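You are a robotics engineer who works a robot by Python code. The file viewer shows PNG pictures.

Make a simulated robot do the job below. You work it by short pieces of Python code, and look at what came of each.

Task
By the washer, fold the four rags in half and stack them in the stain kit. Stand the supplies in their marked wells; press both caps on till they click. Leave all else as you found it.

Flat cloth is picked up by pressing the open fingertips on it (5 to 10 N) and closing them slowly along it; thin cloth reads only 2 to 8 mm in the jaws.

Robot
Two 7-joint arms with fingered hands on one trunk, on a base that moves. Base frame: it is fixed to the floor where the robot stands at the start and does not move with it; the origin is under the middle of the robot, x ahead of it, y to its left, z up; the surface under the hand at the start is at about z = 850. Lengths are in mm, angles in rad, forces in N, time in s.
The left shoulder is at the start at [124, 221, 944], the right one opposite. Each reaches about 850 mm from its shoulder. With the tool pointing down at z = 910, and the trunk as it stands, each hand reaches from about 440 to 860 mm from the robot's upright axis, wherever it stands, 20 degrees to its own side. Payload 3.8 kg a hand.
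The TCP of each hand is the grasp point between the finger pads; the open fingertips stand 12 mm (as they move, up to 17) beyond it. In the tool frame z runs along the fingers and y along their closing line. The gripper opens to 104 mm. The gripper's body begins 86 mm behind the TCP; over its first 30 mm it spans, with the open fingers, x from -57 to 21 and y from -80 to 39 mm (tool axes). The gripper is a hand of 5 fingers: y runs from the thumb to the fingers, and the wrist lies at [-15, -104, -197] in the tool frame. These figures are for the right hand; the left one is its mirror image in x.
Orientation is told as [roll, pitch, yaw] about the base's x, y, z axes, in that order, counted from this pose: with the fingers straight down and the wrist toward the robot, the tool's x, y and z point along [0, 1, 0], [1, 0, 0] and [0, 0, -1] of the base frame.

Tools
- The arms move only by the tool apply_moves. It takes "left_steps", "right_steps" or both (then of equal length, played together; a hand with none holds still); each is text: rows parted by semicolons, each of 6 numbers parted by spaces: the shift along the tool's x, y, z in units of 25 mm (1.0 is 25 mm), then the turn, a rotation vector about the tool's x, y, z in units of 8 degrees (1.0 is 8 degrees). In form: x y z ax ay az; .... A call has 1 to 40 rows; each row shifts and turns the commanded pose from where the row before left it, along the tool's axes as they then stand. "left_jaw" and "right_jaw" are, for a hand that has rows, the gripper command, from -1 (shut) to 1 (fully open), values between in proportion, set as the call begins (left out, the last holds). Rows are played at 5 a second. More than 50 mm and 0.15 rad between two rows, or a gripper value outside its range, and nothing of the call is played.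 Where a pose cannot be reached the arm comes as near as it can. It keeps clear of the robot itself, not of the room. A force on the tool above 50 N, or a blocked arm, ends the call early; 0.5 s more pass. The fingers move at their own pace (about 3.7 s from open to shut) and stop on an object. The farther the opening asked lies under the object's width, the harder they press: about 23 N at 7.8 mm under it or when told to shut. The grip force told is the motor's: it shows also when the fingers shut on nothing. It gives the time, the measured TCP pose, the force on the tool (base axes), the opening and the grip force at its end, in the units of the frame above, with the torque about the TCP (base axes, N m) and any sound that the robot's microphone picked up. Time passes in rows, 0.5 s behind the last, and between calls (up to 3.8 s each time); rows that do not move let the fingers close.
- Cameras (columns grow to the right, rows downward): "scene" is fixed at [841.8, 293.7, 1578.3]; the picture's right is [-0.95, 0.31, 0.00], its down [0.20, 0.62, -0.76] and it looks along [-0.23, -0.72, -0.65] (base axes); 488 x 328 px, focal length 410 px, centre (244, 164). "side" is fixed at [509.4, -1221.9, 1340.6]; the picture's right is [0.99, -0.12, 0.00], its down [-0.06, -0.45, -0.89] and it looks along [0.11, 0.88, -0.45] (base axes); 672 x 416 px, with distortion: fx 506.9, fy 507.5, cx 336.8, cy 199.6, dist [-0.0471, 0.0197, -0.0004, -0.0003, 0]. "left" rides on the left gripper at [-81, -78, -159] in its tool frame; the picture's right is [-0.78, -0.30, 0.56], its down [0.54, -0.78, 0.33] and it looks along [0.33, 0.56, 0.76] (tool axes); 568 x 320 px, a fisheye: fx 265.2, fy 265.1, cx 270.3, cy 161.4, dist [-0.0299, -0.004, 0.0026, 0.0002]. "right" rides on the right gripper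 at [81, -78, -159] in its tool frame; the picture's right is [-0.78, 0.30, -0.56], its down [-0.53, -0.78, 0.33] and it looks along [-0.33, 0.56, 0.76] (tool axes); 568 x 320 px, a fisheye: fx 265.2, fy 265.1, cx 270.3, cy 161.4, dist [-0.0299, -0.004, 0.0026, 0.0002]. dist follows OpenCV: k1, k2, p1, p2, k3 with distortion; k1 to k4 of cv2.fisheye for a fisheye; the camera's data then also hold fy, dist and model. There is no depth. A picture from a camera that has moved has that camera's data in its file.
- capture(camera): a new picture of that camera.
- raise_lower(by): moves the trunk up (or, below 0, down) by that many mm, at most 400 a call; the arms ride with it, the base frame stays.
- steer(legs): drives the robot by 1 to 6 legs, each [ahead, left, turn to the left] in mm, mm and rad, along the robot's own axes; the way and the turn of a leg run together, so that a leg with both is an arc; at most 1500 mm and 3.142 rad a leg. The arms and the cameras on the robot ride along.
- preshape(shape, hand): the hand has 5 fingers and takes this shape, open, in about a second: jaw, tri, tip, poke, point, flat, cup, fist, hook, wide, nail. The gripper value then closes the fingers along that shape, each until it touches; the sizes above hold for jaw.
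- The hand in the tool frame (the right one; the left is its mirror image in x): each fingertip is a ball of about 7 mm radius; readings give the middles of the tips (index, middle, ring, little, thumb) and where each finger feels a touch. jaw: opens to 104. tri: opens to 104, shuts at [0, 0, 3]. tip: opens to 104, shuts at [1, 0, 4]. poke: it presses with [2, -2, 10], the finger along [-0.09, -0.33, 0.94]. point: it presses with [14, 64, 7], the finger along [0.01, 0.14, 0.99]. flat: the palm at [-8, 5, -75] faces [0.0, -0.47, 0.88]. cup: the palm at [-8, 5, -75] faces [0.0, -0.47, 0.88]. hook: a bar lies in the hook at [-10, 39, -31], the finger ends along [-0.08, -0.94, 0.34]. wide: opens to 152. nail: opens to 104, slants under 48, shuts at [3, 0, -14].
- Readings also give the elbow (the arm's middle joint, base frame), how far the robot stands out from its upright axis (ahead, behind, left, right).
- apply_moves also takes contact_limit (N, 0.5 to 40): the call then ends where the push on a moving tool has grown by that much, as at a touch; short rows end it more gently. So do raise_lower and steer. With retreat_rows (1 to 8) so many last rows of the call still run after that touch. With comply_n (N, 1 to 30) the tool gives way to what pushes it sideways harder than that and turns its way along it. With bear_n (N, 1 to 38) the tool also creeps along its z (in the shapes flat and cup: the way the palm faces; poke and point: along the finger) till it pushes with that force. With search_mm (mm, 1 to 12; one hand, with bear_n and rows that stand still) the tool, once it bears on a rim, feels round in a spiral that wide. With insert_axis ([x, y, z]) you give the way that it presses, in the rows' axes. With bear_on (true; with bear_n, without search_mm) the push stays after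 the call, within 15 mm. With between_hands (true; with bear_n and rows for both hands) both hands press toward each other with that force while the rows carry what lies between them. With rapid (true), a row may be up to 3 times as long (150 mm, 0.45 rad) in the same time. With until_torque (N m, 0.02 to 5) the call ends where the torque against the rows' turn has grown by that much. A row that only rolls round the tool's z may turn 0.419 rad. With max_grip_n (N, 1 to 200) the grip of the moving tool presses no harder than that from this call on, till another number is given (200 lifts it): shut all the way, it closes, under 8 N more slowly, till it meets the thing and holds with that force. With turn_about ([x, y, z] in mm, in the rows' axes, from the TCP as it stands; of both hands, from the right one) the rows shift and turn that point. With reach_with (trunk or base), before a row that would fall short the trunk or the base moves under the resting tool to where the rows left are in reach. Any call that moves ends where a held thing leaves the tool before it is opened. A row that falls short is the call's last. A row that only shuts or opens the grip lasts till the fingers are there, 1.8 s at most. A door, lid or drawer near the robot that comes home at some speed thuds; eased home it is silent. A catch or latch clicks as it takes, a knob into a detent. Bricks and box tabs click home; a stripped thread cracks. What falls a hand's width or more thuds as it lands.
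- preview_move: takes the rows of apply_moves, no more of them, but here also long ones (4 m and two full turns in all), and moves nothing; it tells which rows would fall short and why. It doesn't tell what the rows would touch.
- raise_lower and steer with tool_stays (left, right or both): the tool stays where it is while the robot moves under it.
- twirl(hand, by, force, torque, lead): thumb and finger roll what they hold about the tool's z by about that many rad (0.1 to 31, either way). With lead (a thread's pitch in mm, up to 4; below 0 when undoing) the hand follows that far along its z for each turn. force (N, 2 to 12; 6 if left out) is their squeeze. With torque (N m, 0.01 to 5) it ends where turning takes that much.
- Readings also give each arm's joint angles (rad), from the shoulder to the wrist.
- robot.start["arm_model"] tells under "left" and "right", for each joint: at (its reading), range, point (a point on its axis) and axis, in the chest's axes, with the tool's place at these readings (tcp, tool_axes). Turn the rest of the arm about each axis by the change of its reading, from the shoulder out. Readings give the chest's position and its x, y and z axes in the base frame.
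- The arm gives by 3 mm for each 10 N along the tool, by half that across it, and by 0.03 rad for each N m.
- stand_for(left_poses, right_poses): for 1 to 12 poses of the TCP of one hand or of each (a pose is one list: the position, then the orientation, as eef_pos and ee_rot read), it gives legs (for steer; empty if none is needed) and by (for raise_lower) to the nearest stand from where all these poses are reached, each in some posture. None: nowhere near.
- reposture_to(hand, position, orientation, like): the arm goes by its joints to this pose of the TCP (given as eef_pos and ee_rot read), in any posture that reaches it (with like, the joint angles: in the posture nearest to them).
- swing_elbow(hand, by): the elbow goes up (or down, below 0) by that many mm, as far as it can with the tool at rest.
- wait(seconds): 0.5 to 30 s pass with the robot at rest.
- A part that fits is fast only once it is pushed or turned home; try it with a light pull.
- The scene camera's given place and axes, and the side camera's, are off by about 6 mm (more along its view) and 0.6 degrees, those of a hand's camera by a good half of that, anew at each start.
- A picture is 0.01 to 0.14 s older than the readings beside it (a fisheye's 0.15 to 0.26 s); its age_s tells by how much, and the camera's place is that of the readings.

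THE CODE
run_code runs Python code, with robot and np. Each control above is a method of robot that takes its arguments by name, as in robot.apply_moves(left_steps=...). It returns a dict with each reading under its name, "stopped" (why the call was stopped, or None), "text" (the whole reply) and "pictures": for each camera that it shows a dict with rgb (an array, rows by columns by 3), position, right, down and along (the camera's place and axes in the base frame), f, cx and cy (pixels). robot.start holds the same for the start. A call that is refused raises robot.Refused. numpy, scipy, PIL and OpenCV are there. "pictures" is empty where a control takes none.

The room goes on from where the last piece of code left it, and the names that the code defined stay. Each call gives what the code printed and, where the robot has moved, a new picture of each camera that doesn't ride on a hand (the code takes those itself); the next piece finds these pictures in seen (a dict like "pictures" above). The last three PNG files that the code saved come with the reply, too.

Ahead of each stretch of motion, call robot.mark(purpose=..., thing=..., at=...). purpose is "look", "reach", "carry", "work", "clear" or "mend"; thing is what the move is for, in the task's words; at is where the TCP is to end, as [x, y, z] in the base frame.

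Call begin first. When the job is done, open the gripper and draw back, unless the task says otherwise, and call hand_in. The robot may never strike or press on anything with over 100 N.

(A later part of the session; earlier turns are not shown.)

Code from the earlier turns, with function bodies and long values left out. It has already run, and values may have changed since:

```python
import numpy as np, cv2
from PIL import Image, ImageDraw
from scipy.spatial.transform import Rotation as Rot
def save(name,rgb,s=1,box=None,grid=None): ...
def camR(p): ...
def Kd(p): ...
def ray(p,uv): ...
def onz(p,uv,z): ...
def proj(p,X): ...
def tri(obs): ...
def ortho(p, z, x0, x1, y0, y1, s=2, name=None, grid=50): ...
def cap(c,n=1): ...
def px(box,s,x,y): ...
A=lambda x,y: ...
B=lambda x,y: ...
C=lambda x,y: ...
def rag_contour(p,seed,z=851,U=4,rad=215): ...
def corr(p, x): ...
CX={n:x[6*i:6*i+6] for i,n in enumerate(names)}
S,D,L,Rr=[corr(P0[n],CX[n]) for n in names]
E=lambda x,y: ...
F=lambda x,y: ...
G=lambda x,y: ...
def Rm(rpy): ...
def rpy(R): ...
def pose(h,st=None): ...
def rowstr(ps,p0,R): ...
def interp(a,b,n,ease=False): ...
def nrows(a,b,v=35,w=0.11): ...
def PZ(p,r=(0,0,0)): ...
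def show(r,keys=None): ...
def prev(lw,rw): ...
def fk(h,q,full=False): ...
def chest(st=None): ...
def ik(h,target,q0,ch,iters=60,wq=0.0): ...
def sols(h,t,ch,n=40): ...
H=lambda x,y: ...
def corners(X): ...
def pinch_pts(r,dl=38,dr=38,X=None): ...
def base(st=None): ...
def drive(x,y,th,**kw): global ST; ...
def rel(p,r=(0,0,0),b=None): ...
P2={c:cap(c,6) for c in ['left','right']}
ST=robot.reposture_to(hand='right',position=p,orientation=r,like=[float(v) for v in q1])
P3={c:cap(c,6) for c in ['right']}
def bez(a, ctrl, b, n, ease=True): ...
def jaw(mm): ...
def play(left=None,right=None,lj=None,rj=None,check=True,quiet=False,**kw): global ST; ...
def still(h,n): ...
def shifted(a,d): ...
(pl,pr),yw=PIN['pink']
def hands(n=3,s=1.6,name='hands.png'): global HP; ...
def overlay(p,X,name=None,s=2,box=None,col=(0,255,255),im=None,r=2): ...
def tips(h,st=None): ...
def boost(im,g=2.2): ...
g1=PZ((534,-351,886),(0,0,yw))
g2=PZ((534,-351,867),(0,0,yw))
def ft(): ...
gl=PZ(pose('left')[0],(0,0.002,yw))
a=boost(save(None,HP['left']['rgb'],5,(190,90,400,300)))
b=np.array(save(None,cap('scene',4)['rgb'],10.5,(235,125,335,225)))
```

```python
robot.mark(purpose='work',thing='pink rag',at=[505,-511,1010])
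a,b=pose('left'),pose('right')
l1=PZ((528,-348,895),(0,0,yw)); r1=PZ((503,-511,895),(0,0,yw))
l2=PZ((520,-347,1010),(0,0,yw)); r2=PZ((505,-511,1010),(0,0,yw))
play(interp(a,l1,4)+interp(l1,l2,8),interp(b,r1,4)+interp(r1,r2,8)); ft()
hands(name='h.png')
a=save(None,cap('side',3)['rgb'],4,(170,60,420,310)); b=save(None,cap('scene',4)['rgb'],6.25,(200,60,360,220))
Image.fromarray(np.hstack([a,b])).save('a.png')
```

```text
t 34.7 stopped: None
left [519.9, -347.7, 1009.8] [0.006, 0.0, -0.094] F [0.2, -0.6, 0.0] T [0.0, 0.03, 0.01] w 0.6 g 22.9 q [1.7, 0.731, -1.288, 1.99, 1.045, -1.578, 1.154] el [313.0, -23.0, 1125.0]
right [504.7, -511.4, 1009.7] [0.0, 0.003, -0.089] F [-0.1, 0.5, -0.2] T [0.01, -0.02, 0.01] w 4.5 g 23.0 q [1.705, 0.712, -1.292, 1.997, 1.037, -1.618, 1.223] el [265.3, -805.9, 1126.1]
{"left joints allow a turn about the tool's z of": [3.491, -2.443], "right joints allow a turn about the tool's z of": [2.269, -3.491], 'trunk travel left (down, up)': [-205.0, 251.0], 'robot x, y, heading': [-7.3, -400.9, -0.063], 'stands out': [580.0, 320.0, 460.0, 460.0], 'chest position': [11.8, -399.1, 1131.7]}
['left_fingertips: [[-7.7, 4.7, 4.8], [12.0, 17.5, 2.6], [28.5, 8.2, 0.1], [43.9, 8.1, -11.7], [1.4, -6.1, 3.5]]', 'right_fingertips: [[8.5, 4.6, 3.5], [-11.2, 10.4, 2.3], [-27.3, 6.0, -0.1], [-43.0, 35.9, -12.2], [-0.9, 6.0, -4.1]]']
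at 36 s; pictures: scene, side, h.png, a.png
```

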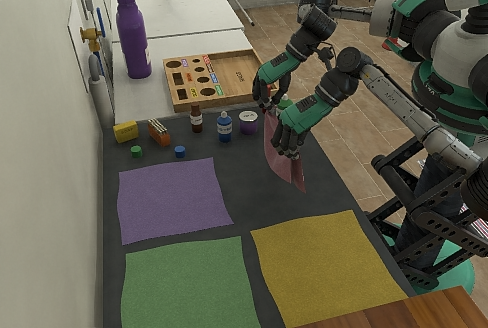

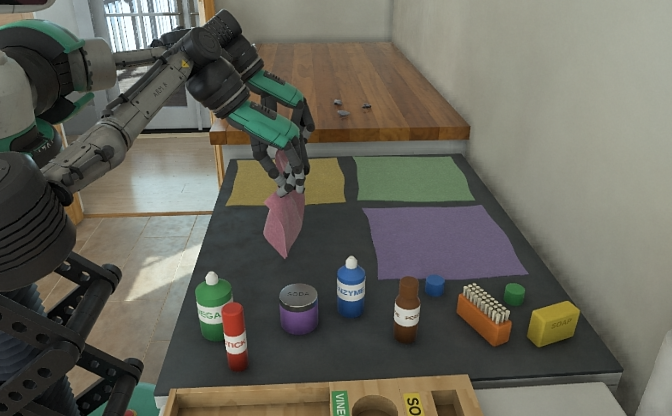

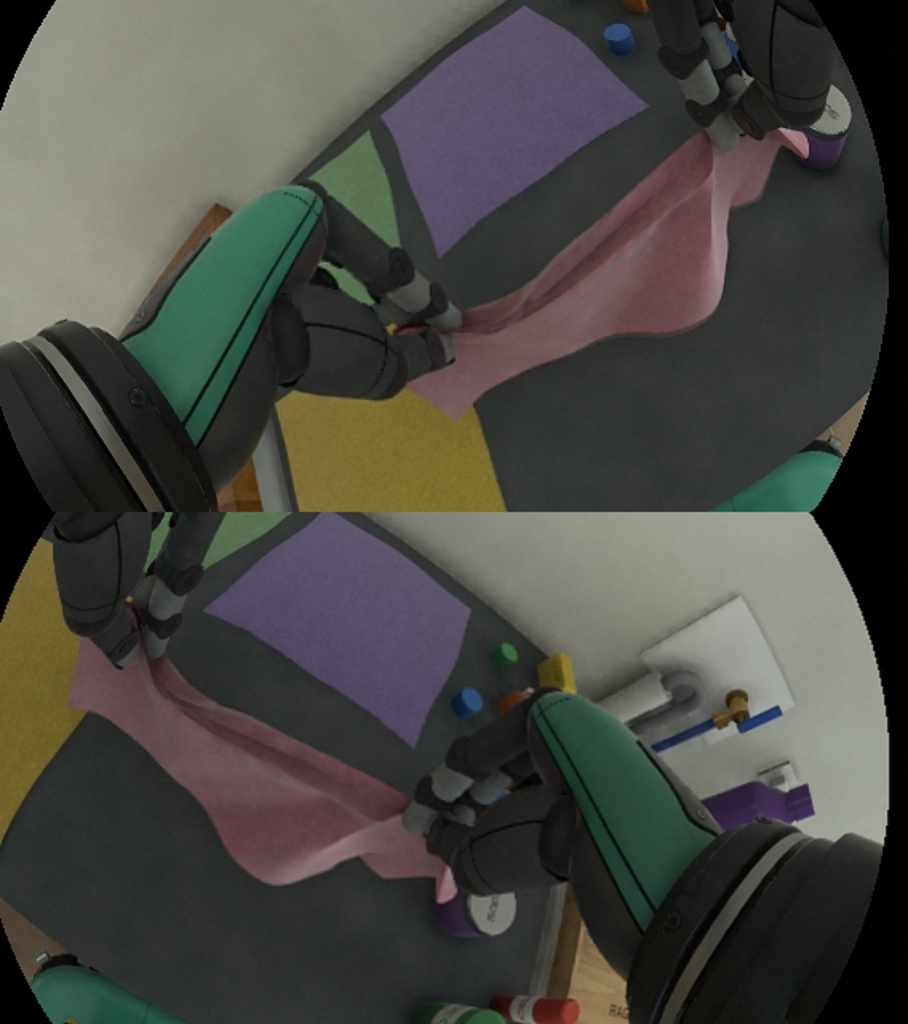

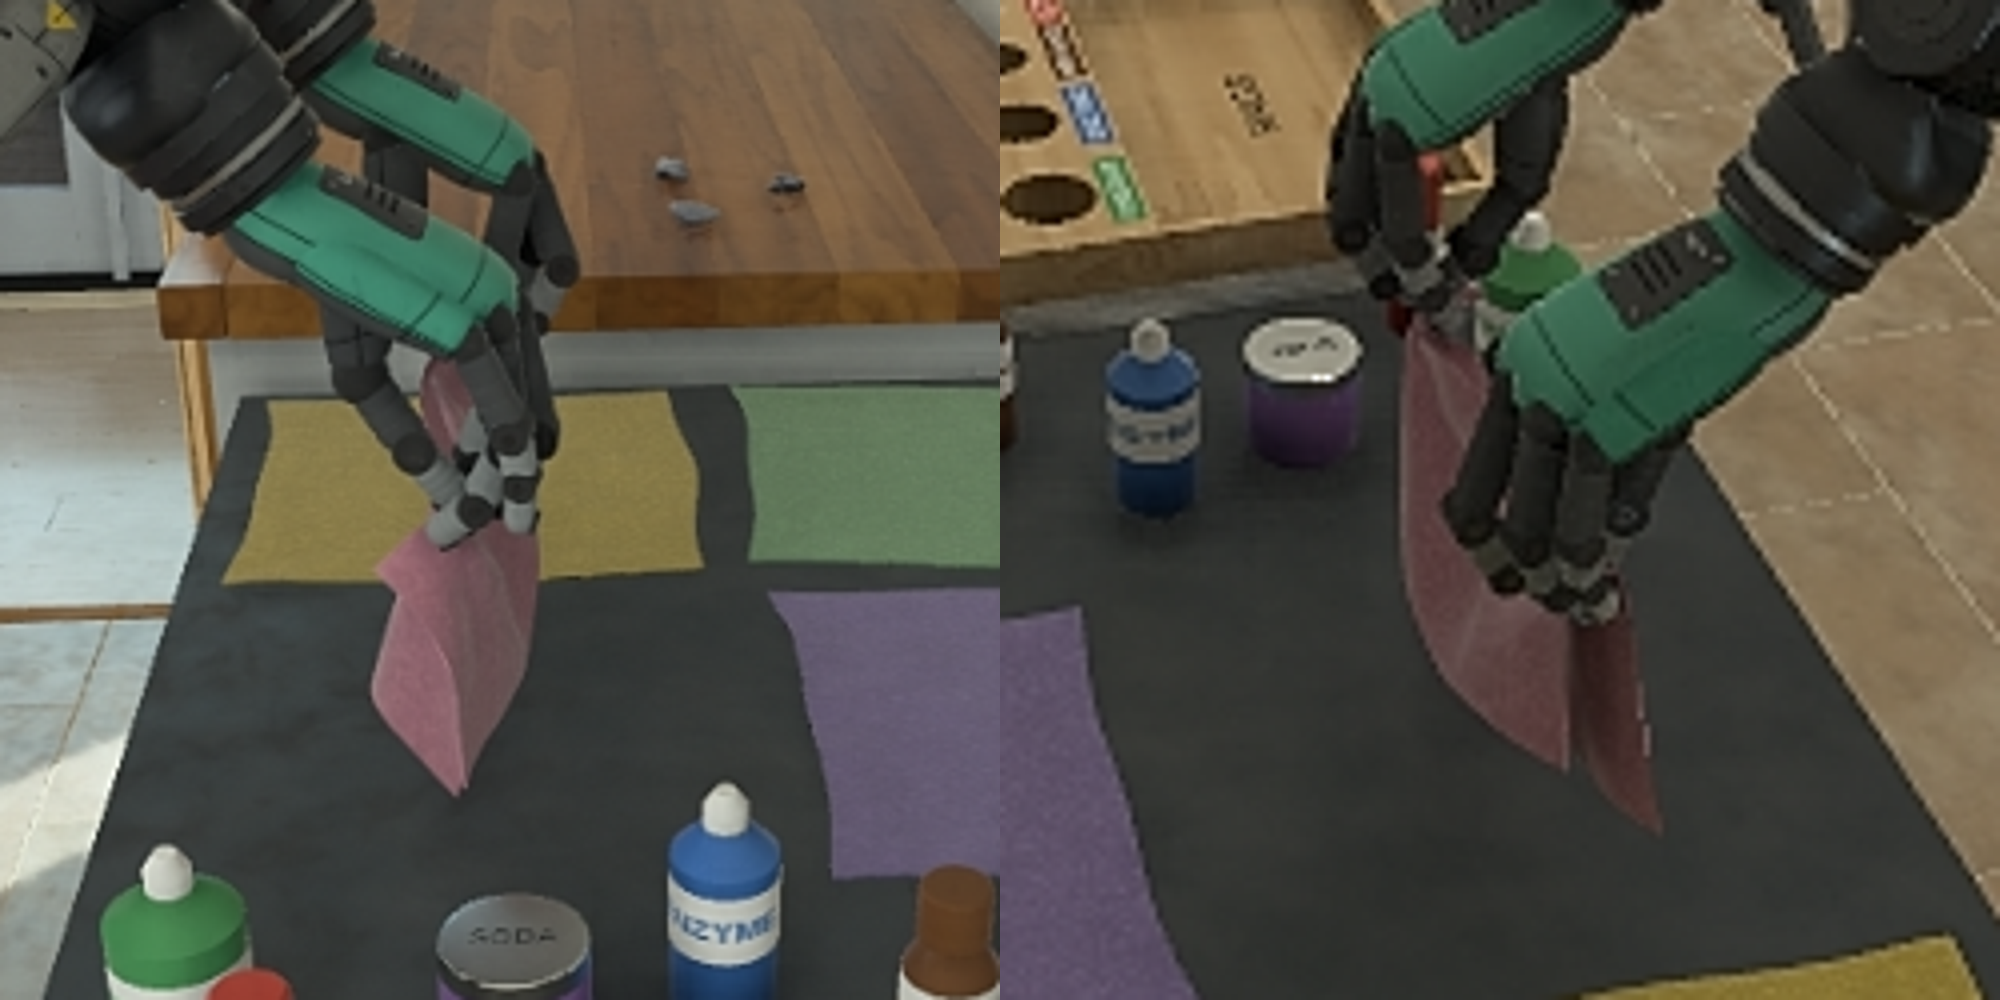

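```python
hl,hr=corr(HP['left'],CX['left']),corr(HP['right'],CX['right'])
sc=corr(cap('scene',2),CX['scene']); sd=corr(cap('side',2),CX['side'])
h16=lambda x,y: (x/1.6-.5,(y%512)/1.6-.5)
print('near-left corner',tri([(hl,h16(457,420)),(hr,h16(70,708)),(sc,px((200,60),6.25,662,836))]))
print('near-right corner',tri([(hl,h16(760,200)),(hr,h16(382,876))]),tri([(hl,h16(731,207)),(hr,h16(382,876))]))
print('right lowest',tri([(hl,h16(760,200)),(sd,px((170,60),4,459,797))]))
r2,r3,l2=corr(P2['right'],CX['right']),corr(P3['right'],CX['right']),corr(P2['left'],CX['left'])
o=[ortho(p,884.5,320,760,-1150,-740,2) for p in (r2,S)]
Image.fromarray(np.hstack(o)).save('a.png')
o=[ortho(p,884.5,320,760,-1150,-740,2) for p in (r3,l2)]
Image.fromarray(np.hstack(o)).save('b.png')
```

```text
near-left corner (array([ 509.13, -292.78,  914.09]), [array([0.7, 1.8]), array([ 0., -1.]), array([-0.7, -0.1])])
near-right corner (array([ 480.86, -495.15, 1009.08]), [array([-0.1,  0.8]), array([ 0.7, -0.2])]) (array([ 411.33, -393.35, 1242.33]), [array([-1100.4,   226. ]), array([  951.4, -1881.5])])
right lowest (array([ 511.13, -547.49,  896.48]), [array([0.8, 0.8]), array([ 0.8, -0.3])])
at 36 s; pictures: a.png, b.png
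```

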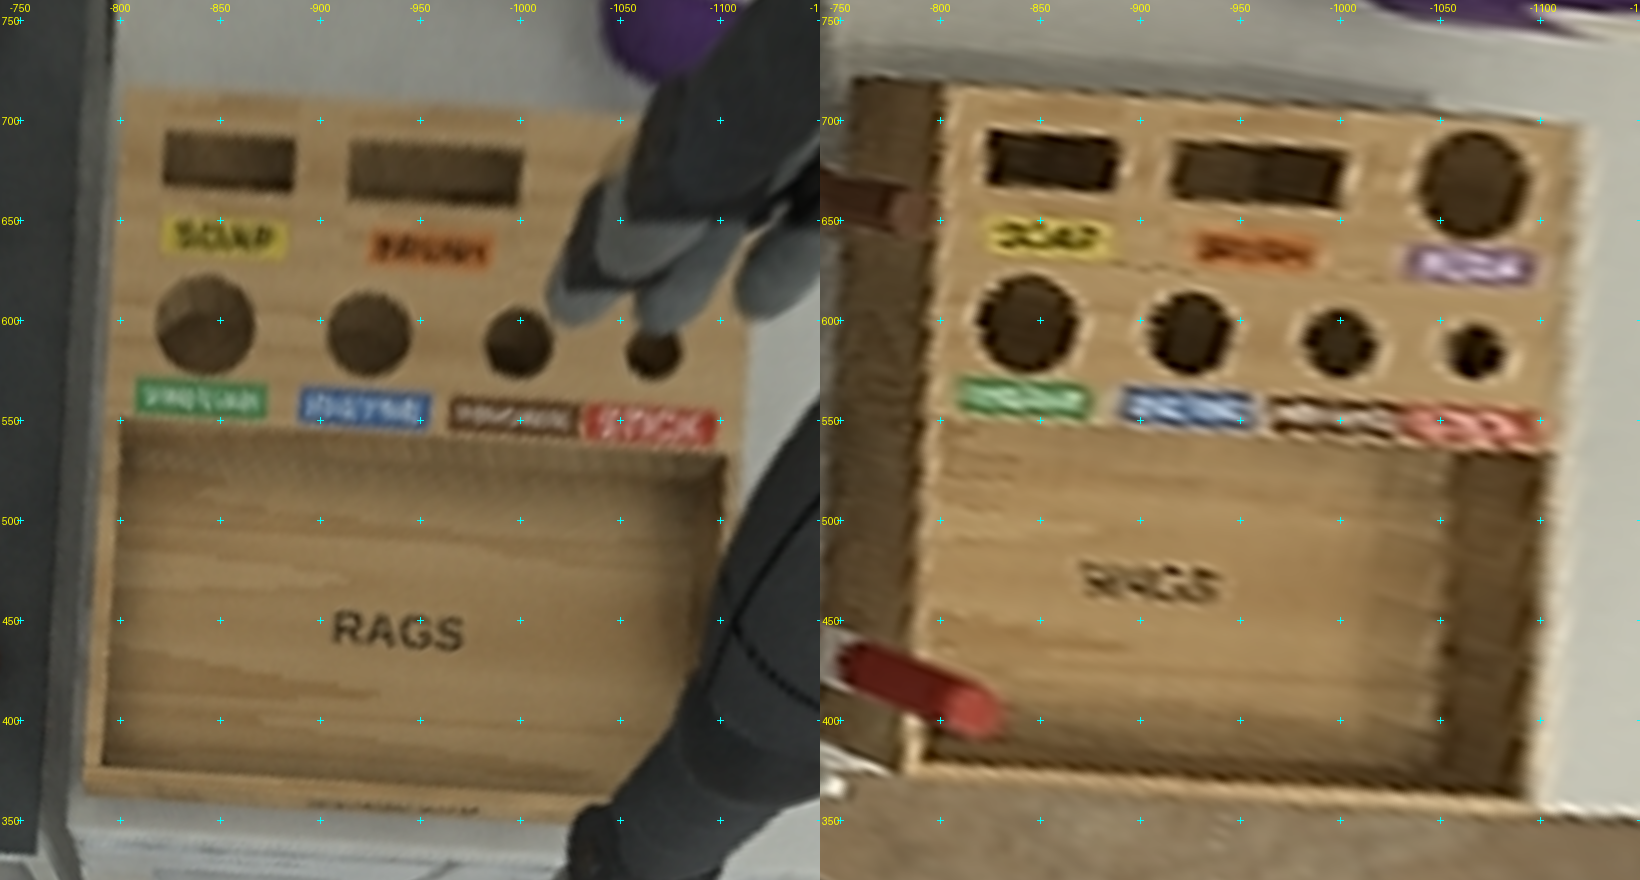

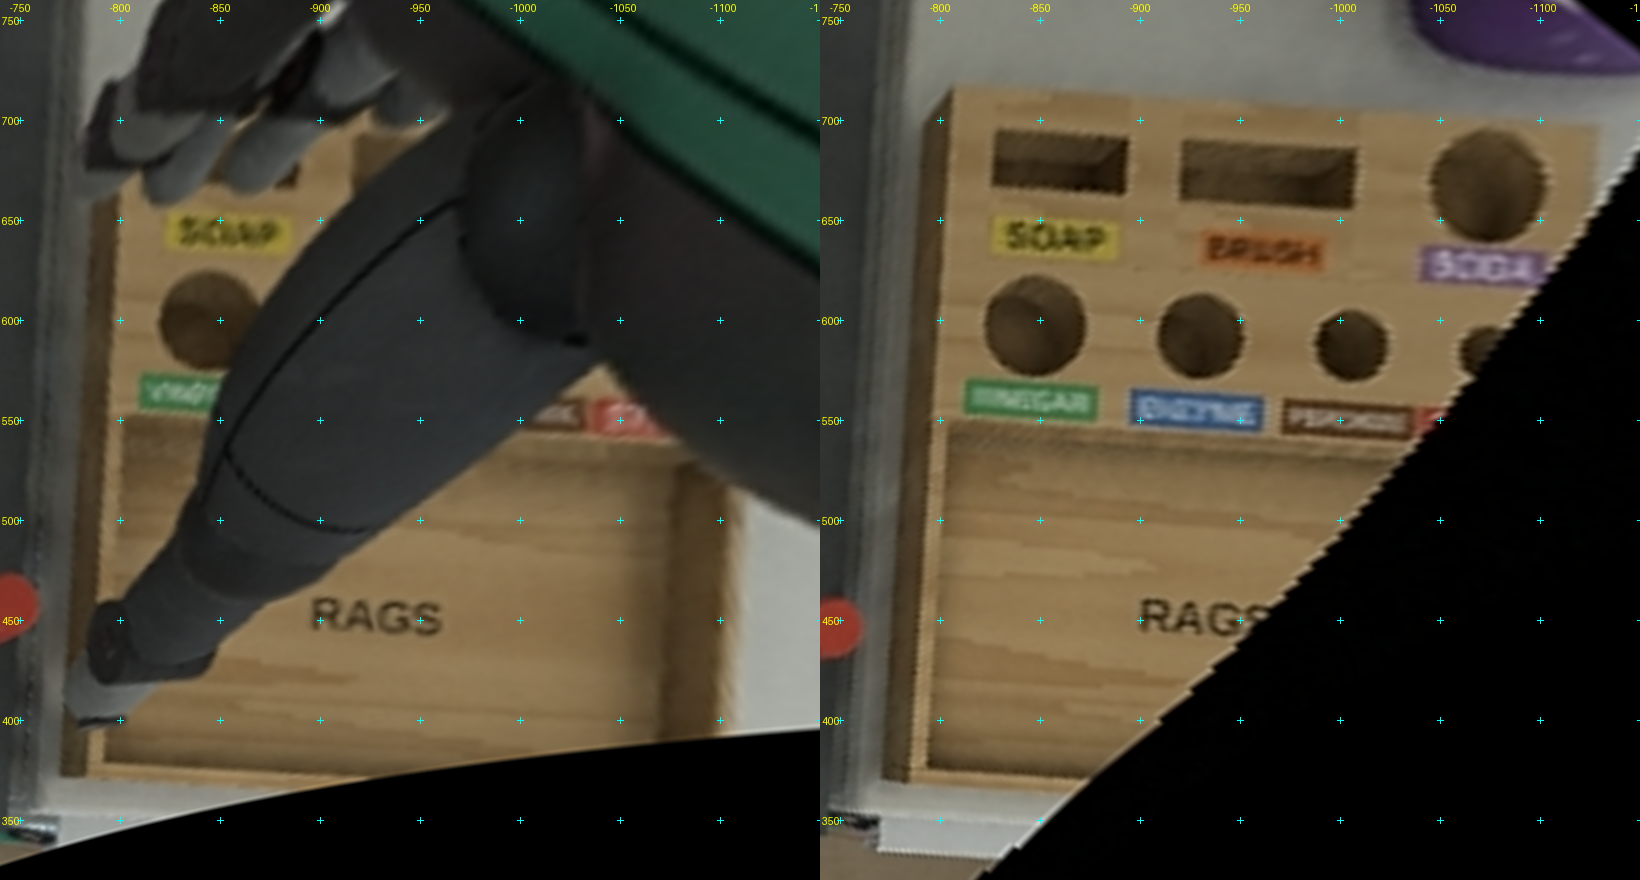

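```python
KY=-0.055; KC=np.array([454.5,-948.]); KR=np.array([[np.cos(KY),-np.sin(KY)],[np.sin(KY),np.cos(KY)]])
def K(u,v,z,pitch=0,yaw=0,roll=0): return PZ((*(KC+KR@np.array([u,v])),z),(roll,pitch,KY+yaw))
robot.mark(purpose='carry',thing='pink rag',at=[float(v) for v in K(-45,-91,890)[0]])
b=base(); 
def relP(p,r=(0,0,0),b=None): return PZ(*rel(p,r,b))
span=np.linalg.norm(pose('left')[0]-pose('right')[0]); print(span)
gl=relP((600,span/2-12,1100),(0,-0.15,0)); gr=relP((600,-span/2-12,1100),(0,-0.15,0))
play(interp(pose('left'),gl,7,True),interp(pose('right'),gr,7,True))
drive(-105,-917,KY); show(ST)
hands(name='h.png')
```

```text
164.40419702671826
t 37.9 stopped: None
left [595.8, -368.1, 1099.2] [-0.002, -0.147, -0.063] F [0.3, -0.5, 0.2] T [0.02, 0.06, 0.01] w 0.9 g 23.0 q [1.84, 0.56, -1.26, 1.682, 0.995, -1.545, 1.04] el [333.0, -65.9, 1163.2]
right [585.7, -532.8, 1100.3] [0.004, -0.152, -0.068] F [-0.2, 0.4, -0.3] T [0.02, -0.04, 0.02] w 3.0 g 22.5 q [1.824, 0.639, -1.237, 1.721, 1.005, -1.531, 1.002] el [274.9, -788.8, 1158.0]
{"left joints allow a turn about the tool's z of": [2.269, -1.745], "right joints allow a turn about the tool's z of": [1.92, -2.269], 'trunk travel left (down, up)': [-205.0, 251.0], 'robot x, y, heading': [-7.3, -400.9, -0.063], 'stands out': [650.0, 320.0, 430.0, 450.0], 'chest position': [11.9, -398.7, 1132.5]}
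t 39.8 stopped: stopped in leg 1: the held thing left the tool; the commanded pose is now the measured one
left [594.8, -372.4, 1100.1] [-0.002, -0.152, -0.062] F [0.6, 0.4, -0.2] T [-0.04, 0.08, -0.04] w 0.9 g 23.0 q [1.84, 0.562, -1.26, 1.686, 0.991, -1.543, 1.042] el [331.1, -68.9, 1162.9]
right [584.0, -536.8, 1099.9] [0.003, -0.154, -0.07] F [0.0, -0.3, -0.1] T [0.05, -0.02, 0.03] w 0.0 g 23.3 q [1.824, 0.641, -1.239, 1.723, 1.004, -1.531, 1.004] el [273.9, -792.9, 1158.0]
{'trunk travel left (down, up)': [-206.0, 250.0], 'robot x, y, heading': [-9.6, -403.9, -0.068], 'stands out': [660.0, 320.0, 430.0, 450.0], 'chest position': [10.2, -402.5, 1132.6], 'stopped in leg 1': 'the held thing left the tool; the commanded pose is now the measured one'}
at 40 s; pictures: scene, side, h.png
```

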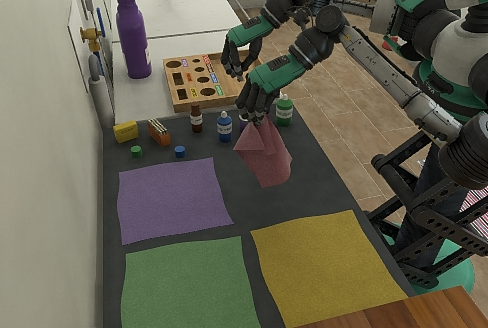

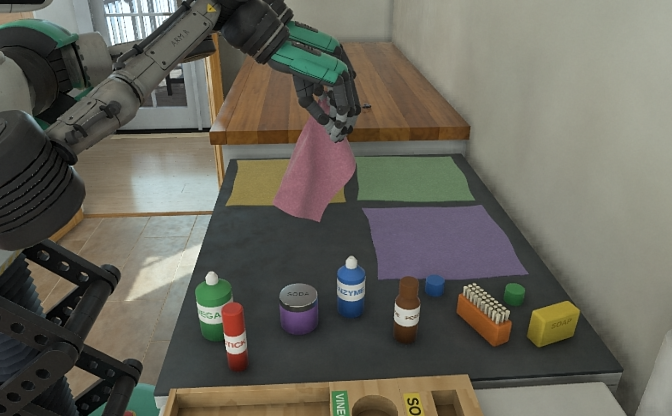

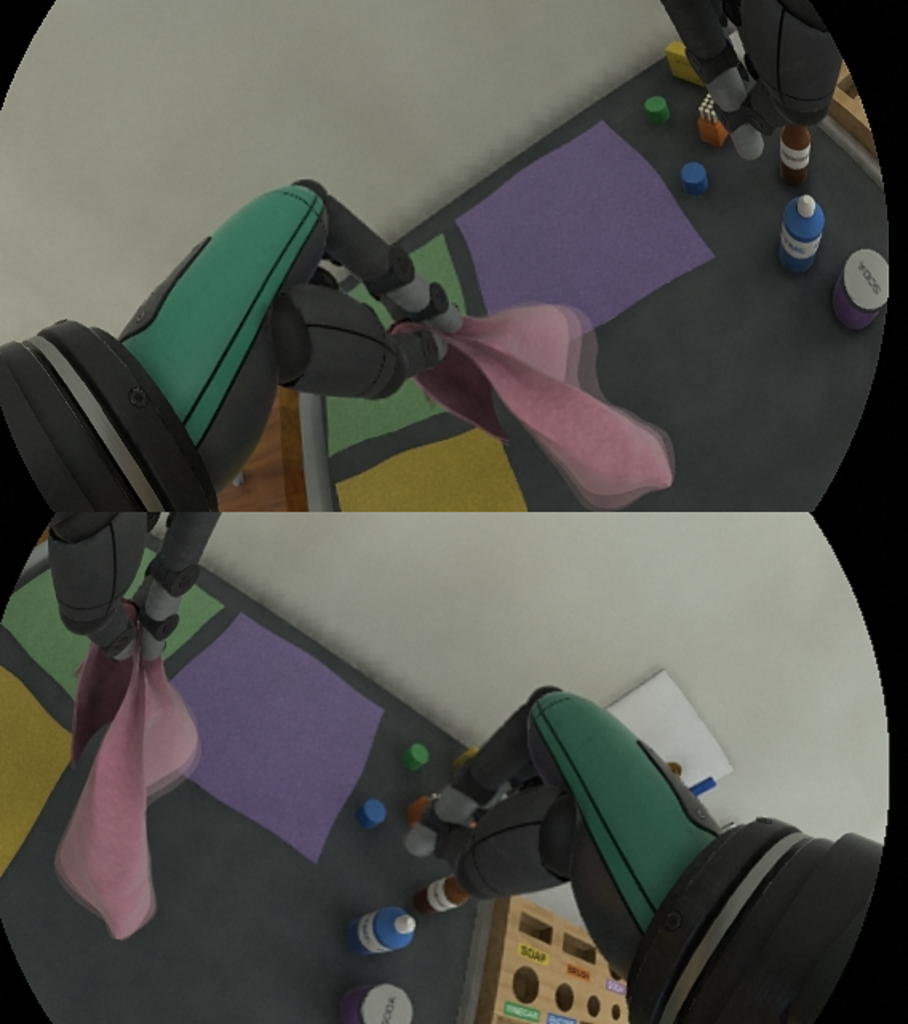

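```python
hands(1,name='h.png'); hands(4,name='h.png'); ft()
sc=corr(cap('scene',6),CX['scene']); sd=corr(cap('side',6),CX['side'])
a=save(None,sd['rgb'],7,(260,85,380,235),10); b=save(None,sc['rgb'],10,(220,95,310,200),10)
Image.fromarray(np.hstack([boost(a,1.5),boost(b,1.8)])).save('a.png')
a=boost(save(None,HP['left']['rgb'],5,(230,170,440,320),10),1.6); b=boost(save(None,HP['right']['rgb'],3.4,(0,60,150,280),10),1.6)
im=Image.new('RGB',(1560,750)); im.paste(Image.fromarray(a),(0,0)); im.paste(Image.fromarray(b),(1050,0)); im.save('b.png')
```

```text
['left_fingertips: [[-8.8, 4.2, 5.1], [11.2, 19.4, 2.5], [28.5, 8.2, 0.1], [43.9, 8.1, -11.7], [3.8, -3.4, 2.2]]', 'right_fingertips: [[3.0, -3.7, 0.9], [-12.6, 10.9, 4.9], [-26.5, 4.2, 0.0], [-42.6, 6.6, -12.9], [-5.2, 5.3, -2.5]]']
at 45 s; pictures: h.png, a.png, b.png
```

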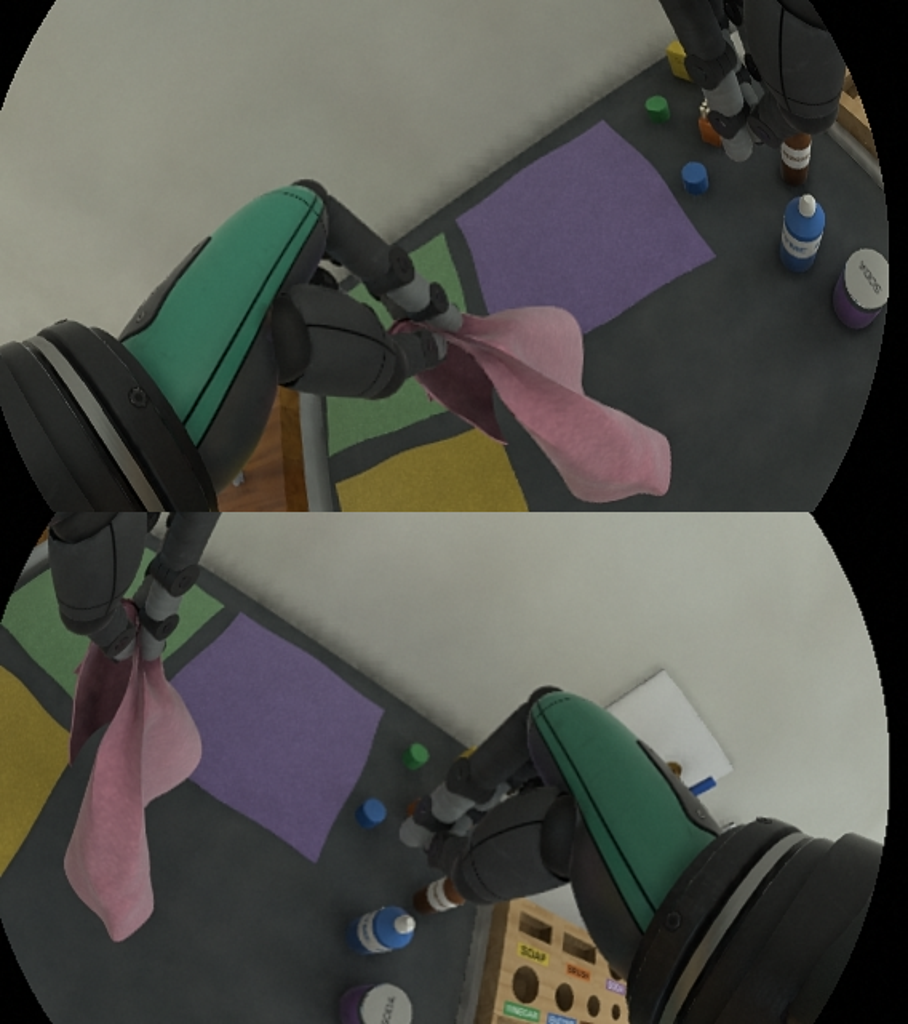

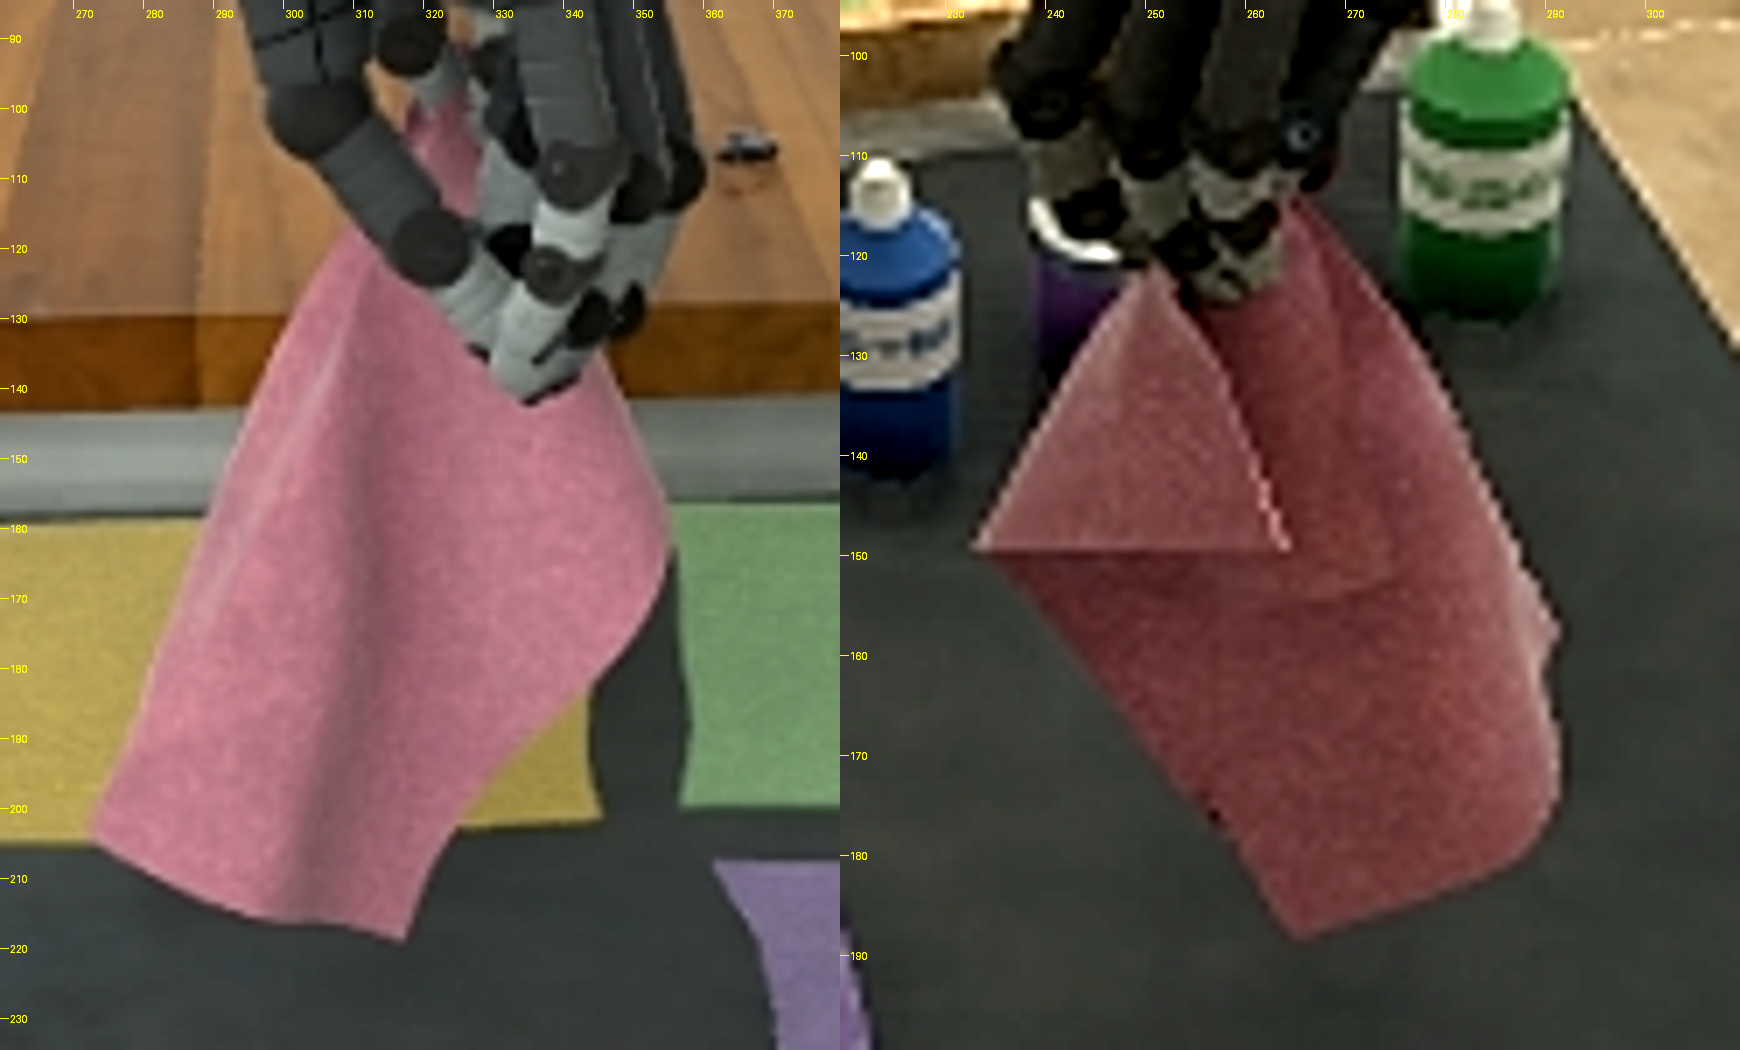

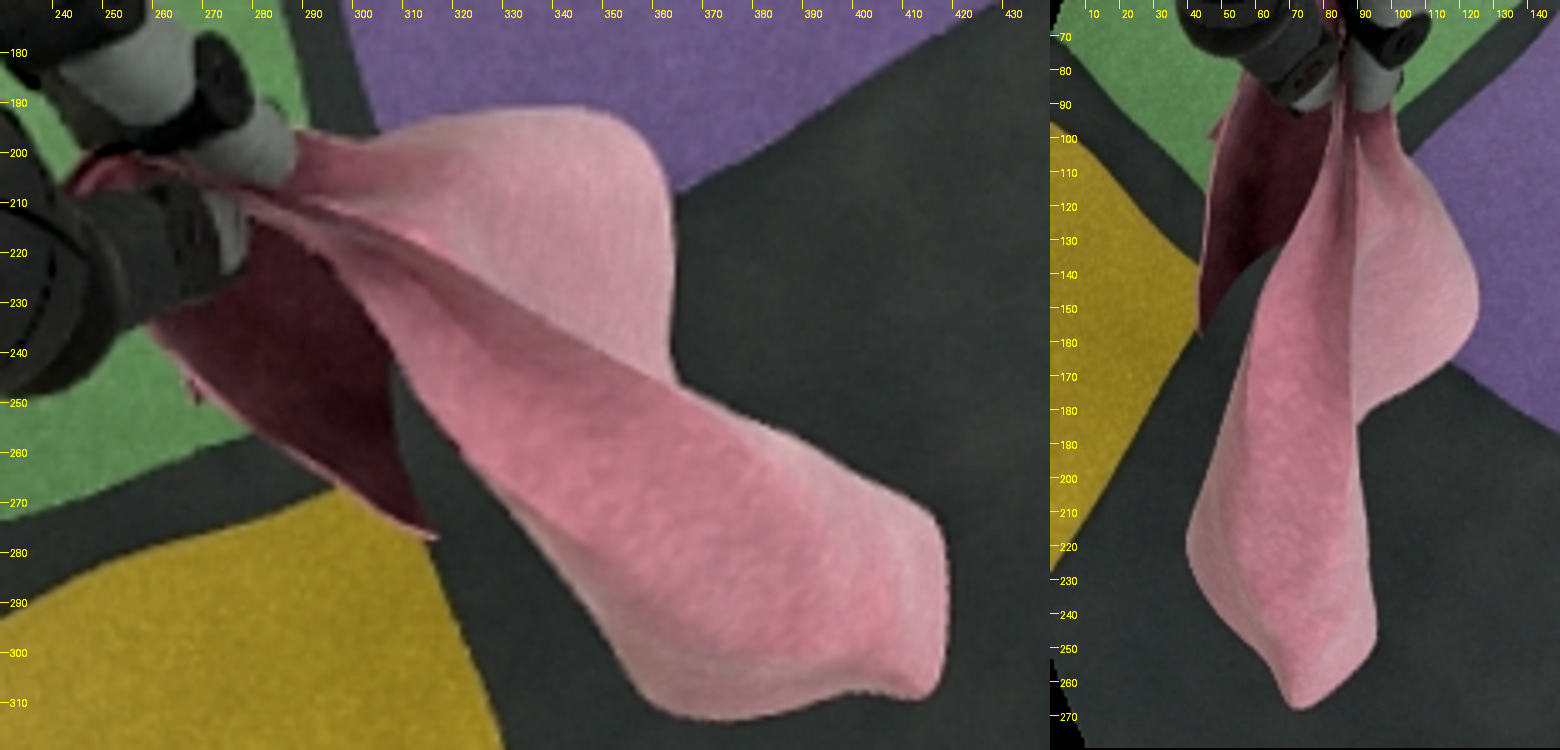

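```python
hl,hr=corr(HP['left'],CX['left']),corr(HP['right'],CX['right'])
print('A',tri([(sd,(271.8,204.5)),(hl,(413,309)),(hr,(72,268))]))
print('B',tri([(sd,(317,219)),(sc,(265.5,188.5))]))
print('bulge',tri([(sd,(355.5,160)),(sc,(233,149.3))]))
print('left corner',tri([(hl,(317,277.5)),(hr,(43.5,158)),(sc,(274.5,152))]))
print('l1',tri([(hl,(417,274)),(hr,(95,245))]),'l2',tri([(hl,(362,311)),(hr,(40,222))]))
# visual hull slices
def mask_pink(p):
    a=cv2.GaussianBlur(p['rgb'].astype(np.float32),(0,0),0.6); r,g,b=a[...,0],a[...,1],a[...,2]
    return ((r-g>0.18*r)&(b>0.85*g)&(b<r*0.9)&(r>25))
def hull(cams,masks,zs,x0,x1,y0,y1,name):
    ims=[]
    for z in zs:
        xs=np.arange(x1,x0,-0.5); ys=np.arange(y1,y0,-0.5); Y,X=np.meshgrid(ys,xs); Pp=np.c_[X.ravel(),Y.ravel(),np.full(X.size,z)]
        cnt=np.zeros(X.size)
        for p,m in zip(cams,masks):
            u=np.round(proj(p,Pp)).astype(int); u[:,0]=np.clip(u[:,0],0,m.shape[1]-1); u[:,1]=np.clip(u[:,1],0,m.shape[0]-1)
            cnt+=m[u[:,1],u[:,0]]
        im=Image.fromarray(np.where(cnt==len(cams),255,cnt*25).reshape(X.shape).astype(np.uint8)).convert('RGB'); d=ImageDraw.Draw(im); d.text((150,5),'z=%d'%z,fill=(0,255,0))
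        for x in range(int(x0),int(x1),20):
            d.text((0,(x1-x)*2-5),str(x),fill=(255,255,0))
            for y in range(int(y0),int(y1),20): d.point(((y1-y)*2,(x1-x)*2),fill=(255,0,0))
        for y in range(int(y0),int(y1),40): d.text(((y1-y)*2-10,im.height-12),str(y),fill=(255,255,0))
        ims.append(np.array(im))
    n=len(ims)//2; Image.fromarray(np.vstack([np.hstack(ims[:n]),np.hstack(ims[n:])])).save(name)
cams=[hl,hr,sc,sd]; hull(cams,[mask_pink(p) for p in cams],[1060,1030,1000,980,960,940,925,910],480,680,-460,-300,'a.png')
```

```text
A (array([ 494.31, -410.37,  922.54]), [array([ 0.5, -0.1]), array([ 0.6, -0.3]), array([-0.8,  0.3])])
B (array([ 573.89, -377.31,  869.82]), [array([-1.3, -0.3]), array([-1. ,  0.2])])
bulge (array([ 645.03, -398.94,  995.61]), [array([-0., -0.]), array([-0.1,  0. ])])
left corner (array([ 565.41, -347.63, 1006.8 ]), [array([-1.1,  0.3]), array([0.8, 0.8]), array([0., 0.])])
l1 (array([ 512.28, -437.37, 1069.31]), [array([-1.2,  1.5]), array([1.7, 0.2])]) l2 (array([ 521.6 , -354.36,  929.5 ]), [array([-0.6,  0.4]), array([0.6, 0.3])])
at 45 s; pictures: a.png
```

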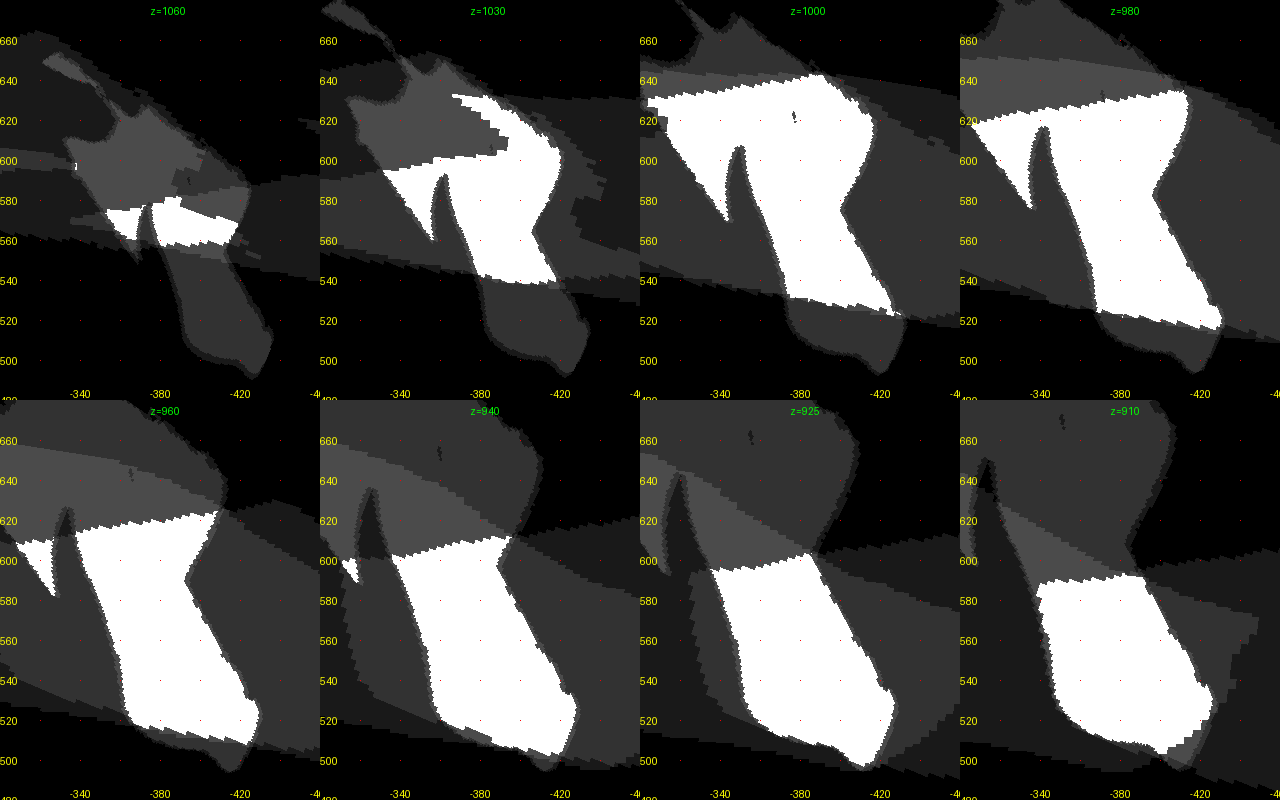

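```python
ch=chest()
def frame(xd,zd):
    x=np.array(xd,float); x/=np.linalg.norm(x); z=np.array(zd,float); z-=x*(z@x); z/=np.linalg.norm(z); return np.c_[x,np.cross(z,x),z]
LP=pose('left')[0]; E0=np.array([503,-392,921.]); xd=LP+np.array([0,0,8])-E0
Rg=frame(xd,np.array([574,-377,870])-E0); print(Rg,rpy(Rg))
G=E0+Rg[:,0]*38+Rg[:,2]*22; print(G,np.linalg.norm(G-LP))
q=ST['right_joint angles']
for back in (80,0):
    t=(G-Rg[:,2]*back,Rg); r=ik('right',t,q,ch); print(back,r[0],r[1],r[2],r[3][[3,5]].round())
for yaw,dx in [(0.3,40),(0.5,60),(0.7,60)]:
    Z=Rot.from_euler('z',yaw).as_matrix(); LP2=LP+np.array([dx,0,20])
    for back in (80,0):
        t=(LP2+Z@(G-Rg[:,2]*back-LP),Z@Rg); r=ik('right',t,q,ch); print(yaw,back,t[0].round(),r[0],round(r[1]),r[3][[3,5]].round())
    r=ik('left',(LP2,Z@pose('left')[1]),ST['left_joint angles'],ch); print('  left',r[0],round(r[1]),r[3][[3,5]].round())
```

```text
[[ 0.44  0.21  0.87]
 [ 0.09 -0.98  0.18]
 [ 0.89  0.   -0.45]] [ 1.11 -0.   -1.36]
[ 538.9  -384.37  945.1 ] 165.20577300057113
80 [ 1.4   0.31 -1.56  2.07  0.07 -2.01  3.  ] 37.52525525928926 0.14267517400286792 [[ 302. -705. 1033.]
 [ 296. -376. 1046.]]
0 [ 1.12  0.09 -1.36  1.75 -0.29 -2.    2.76] 0.0006316872586847024 7.063112918365727e-07 [[ 278. -639.  963.]
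 [ 338. -320. 1020.]]
0.3 80 [ 522. -435. 1001.] [ 1.32  0.5  -1.38  2.18  0.03 -1.8   2.73] 0 [[ 277. -756. 1023.]
 [ 312. -433. 1076.]]
0.3 0 [ 585. -400.  965.] [ 1.28  0.35 -1.39  1.87 -0.04 -1.63  2.72] 0 [[ 288. -714. 1007.]
 [ 374. -398. 1040.]]
  left [ 1.92  0.37 -1.31  1.4   0.91 -1.67  1.19] 0 [[ 345. -123. 1185.]
 [ 502. -389. 1299.]]
0.5 80 [ 557. -456. 1001.] [ 1.25  0.69 -1.26  2.16  0.1  -1.41  2.57] 0 [[ 244. -803. 1021.]
 [ 350. -496. 1076.]]
0.5 0 [ 611. -410.  965.] [ 1.23  0.47 -1.29  1.86  0.01 -1.31  2.57] 0 [[ 271. -748. 1002.]
 [ 405. -450. 1040.]]
  left [ 1.94  0.24 -1.35  1.19  0.85 -1.74  1.28] 0 [[ 349. -160. 1192.]
 [ 528. -415. 1299.]]
0.7 80 [ 576. -474. 1001.] [ 1.18  0.82 -1.14  2.12  0.25 -1.06  2.38] 0 [[ 214. -833. 1022.]
 [ 381. -554. 1076.]]
0.7 0 [ 620. -418.  965.] [ 1.18  0.57 -1.2   1.86  0.12 -1.02  2.39] 0 [[ 252. -775.  997.]
 [ 425. -498. 1040.]]
  left [ 1.96  0.14 -1.37  1.05  0.83 -1.84  1.4 ] 0 [[ 348. -191. 1198.]
 [ 539. -439. 1299.]]
at 45 s; pictures: none, as the robot has not moved
```

```python
SPH=[((81,-78,-159),24),((40,-78,-159),18),((-15,-70,-150),45),((-15,-104,-197),50),((-15,-131,-232),45),((-15,-10,-100),45),((-15,35,-40),38),((0,-45,-50),20),((-10,0,-5),25)]
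def spheres(h,t):
    s=np.array([c for c,r in SPH],float); 
    if h=='left': s[:,0]*=-1
    return t[0]+s@t[1].T,np.array([r for c,r in SPH])
def gap(l,r):
    a,ra=spheres('left',l); b,rb=spheres('right',r); d=np.linalg.norm(a[:,None]-b[None],axis=2)-ra[:,None]-rb[None]
    return round(d.min()),np.unravel_index(d.argmin(),d.shape)
Z=Rot.from_euler('z',0.35).as_matrix(); LP2=LP+np.array([40,0,20]); lt=(LP2,Z@pose('left')[1])
pre=(LP2+Z@(G-Rg[:,2]*95-LP),Z@Rg); print(pre[0])
rw=bez(pose('right'),[(500,-560,1050),(470,-500,1010)],pre,18)
lw=still('left',7)+interp(pose('left'),lt,11,True)
print([gap(l,r)[0] for l,r in zip(lw,rw)])
robot.mark(purpose='mend',thing='pink rag',at=[float(v) for v in LP2+Z@(G-LP)])
play(lw,rw,None,1)
```

```text
[ 514.38 -447.8  1007.7 ]
[-39, -30, -20, -9, 4, 17, 31, 47, 64, 81, 98, 107, 110, 113, 116, 118, 120, 121]
t 48.6 stopped: None
left [634.6, -371.1, 1119.7] [0.0, -0.15, 0.283] F [0.1, 0.0, 0.0] T [-0.01, 0.03, -0.01] w 0.6 g 23.0 q [1.915, 0.353, -1.307, 1.381, 0.888, -1.707, 1.216] el [346.0, -128.0, 1183.9]
right [514.2, -445.9, 1007.5] [1.106, 0.002, -1.012] F [-0.5, -0.7, 0.0] T [0.05, -0.04, 0.13] w 97.5 g 0.0 q [1.306, 0.581, -1.344, 2.257, 0.049, -1.747, 2.693] el [264.8, -775.9, 1024.0]
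{"left joints allow a turn about the tool's z of": [2.094, -1.047], "right joints allow a turn about the tool's z of": [0.873, -3.316], 'trunk travel left (down, up)': [-206.0, 250.0], 'robot x, y, heading': [-9.6, -403.7, -0.068], 'stands out': [690.0, 320.0, 370.0, 420.0], 'chest position': [10.5, -401.6, 1132.6]}
at 49 s; pictures: scene, side
```

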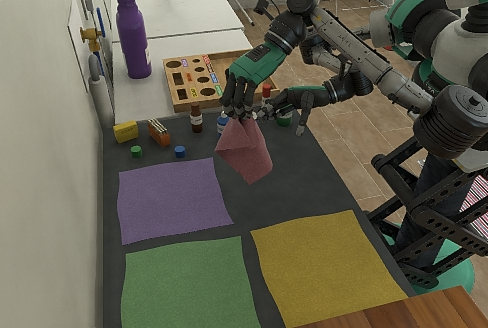

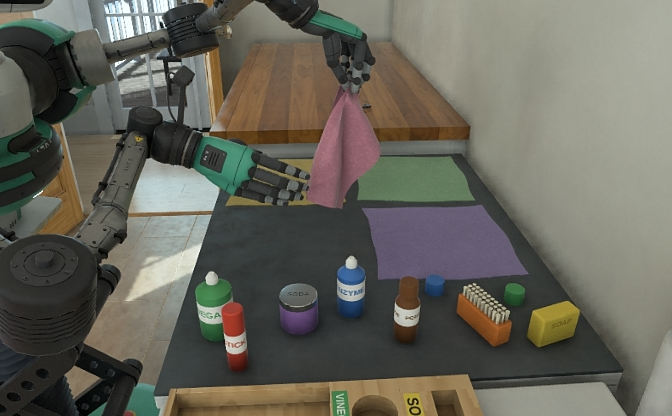

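```python
hands(1,name='h.png'); hands(3,s=2,name='h.png'); ft()
sc=corr(cap('scene',6),CX['scene']); sd=corr(cap('side',6),CX['side'])
a=save(None,sd['rgb'],5,(220,65,420,245),10); b=save(None,sc['rgb'],7.5,(200,80,320,200),10)
Image.fromarray(np.hstack([boost(a,1.5),boost(b,1.8)])).save('a.png')
```

```text
['left_fingertips: [[-8.8, 4.2, 5.1], [10.3, 21.1, 3.1], [28.5, 8.2, 0.1], [43.9, 8.1, -11.7], [3.2, -3.7, 2.3]]', 'right_fingertips: [[5.8, 53.6, 3.5], [-11.1, 59.3, 3.7], [-27.1, 60.4, -0.7], [-42.8, 53.8, -18.2], [0.1, -59.8, 1.6]]']
at 53 s; pictures: h.png, a.png
```

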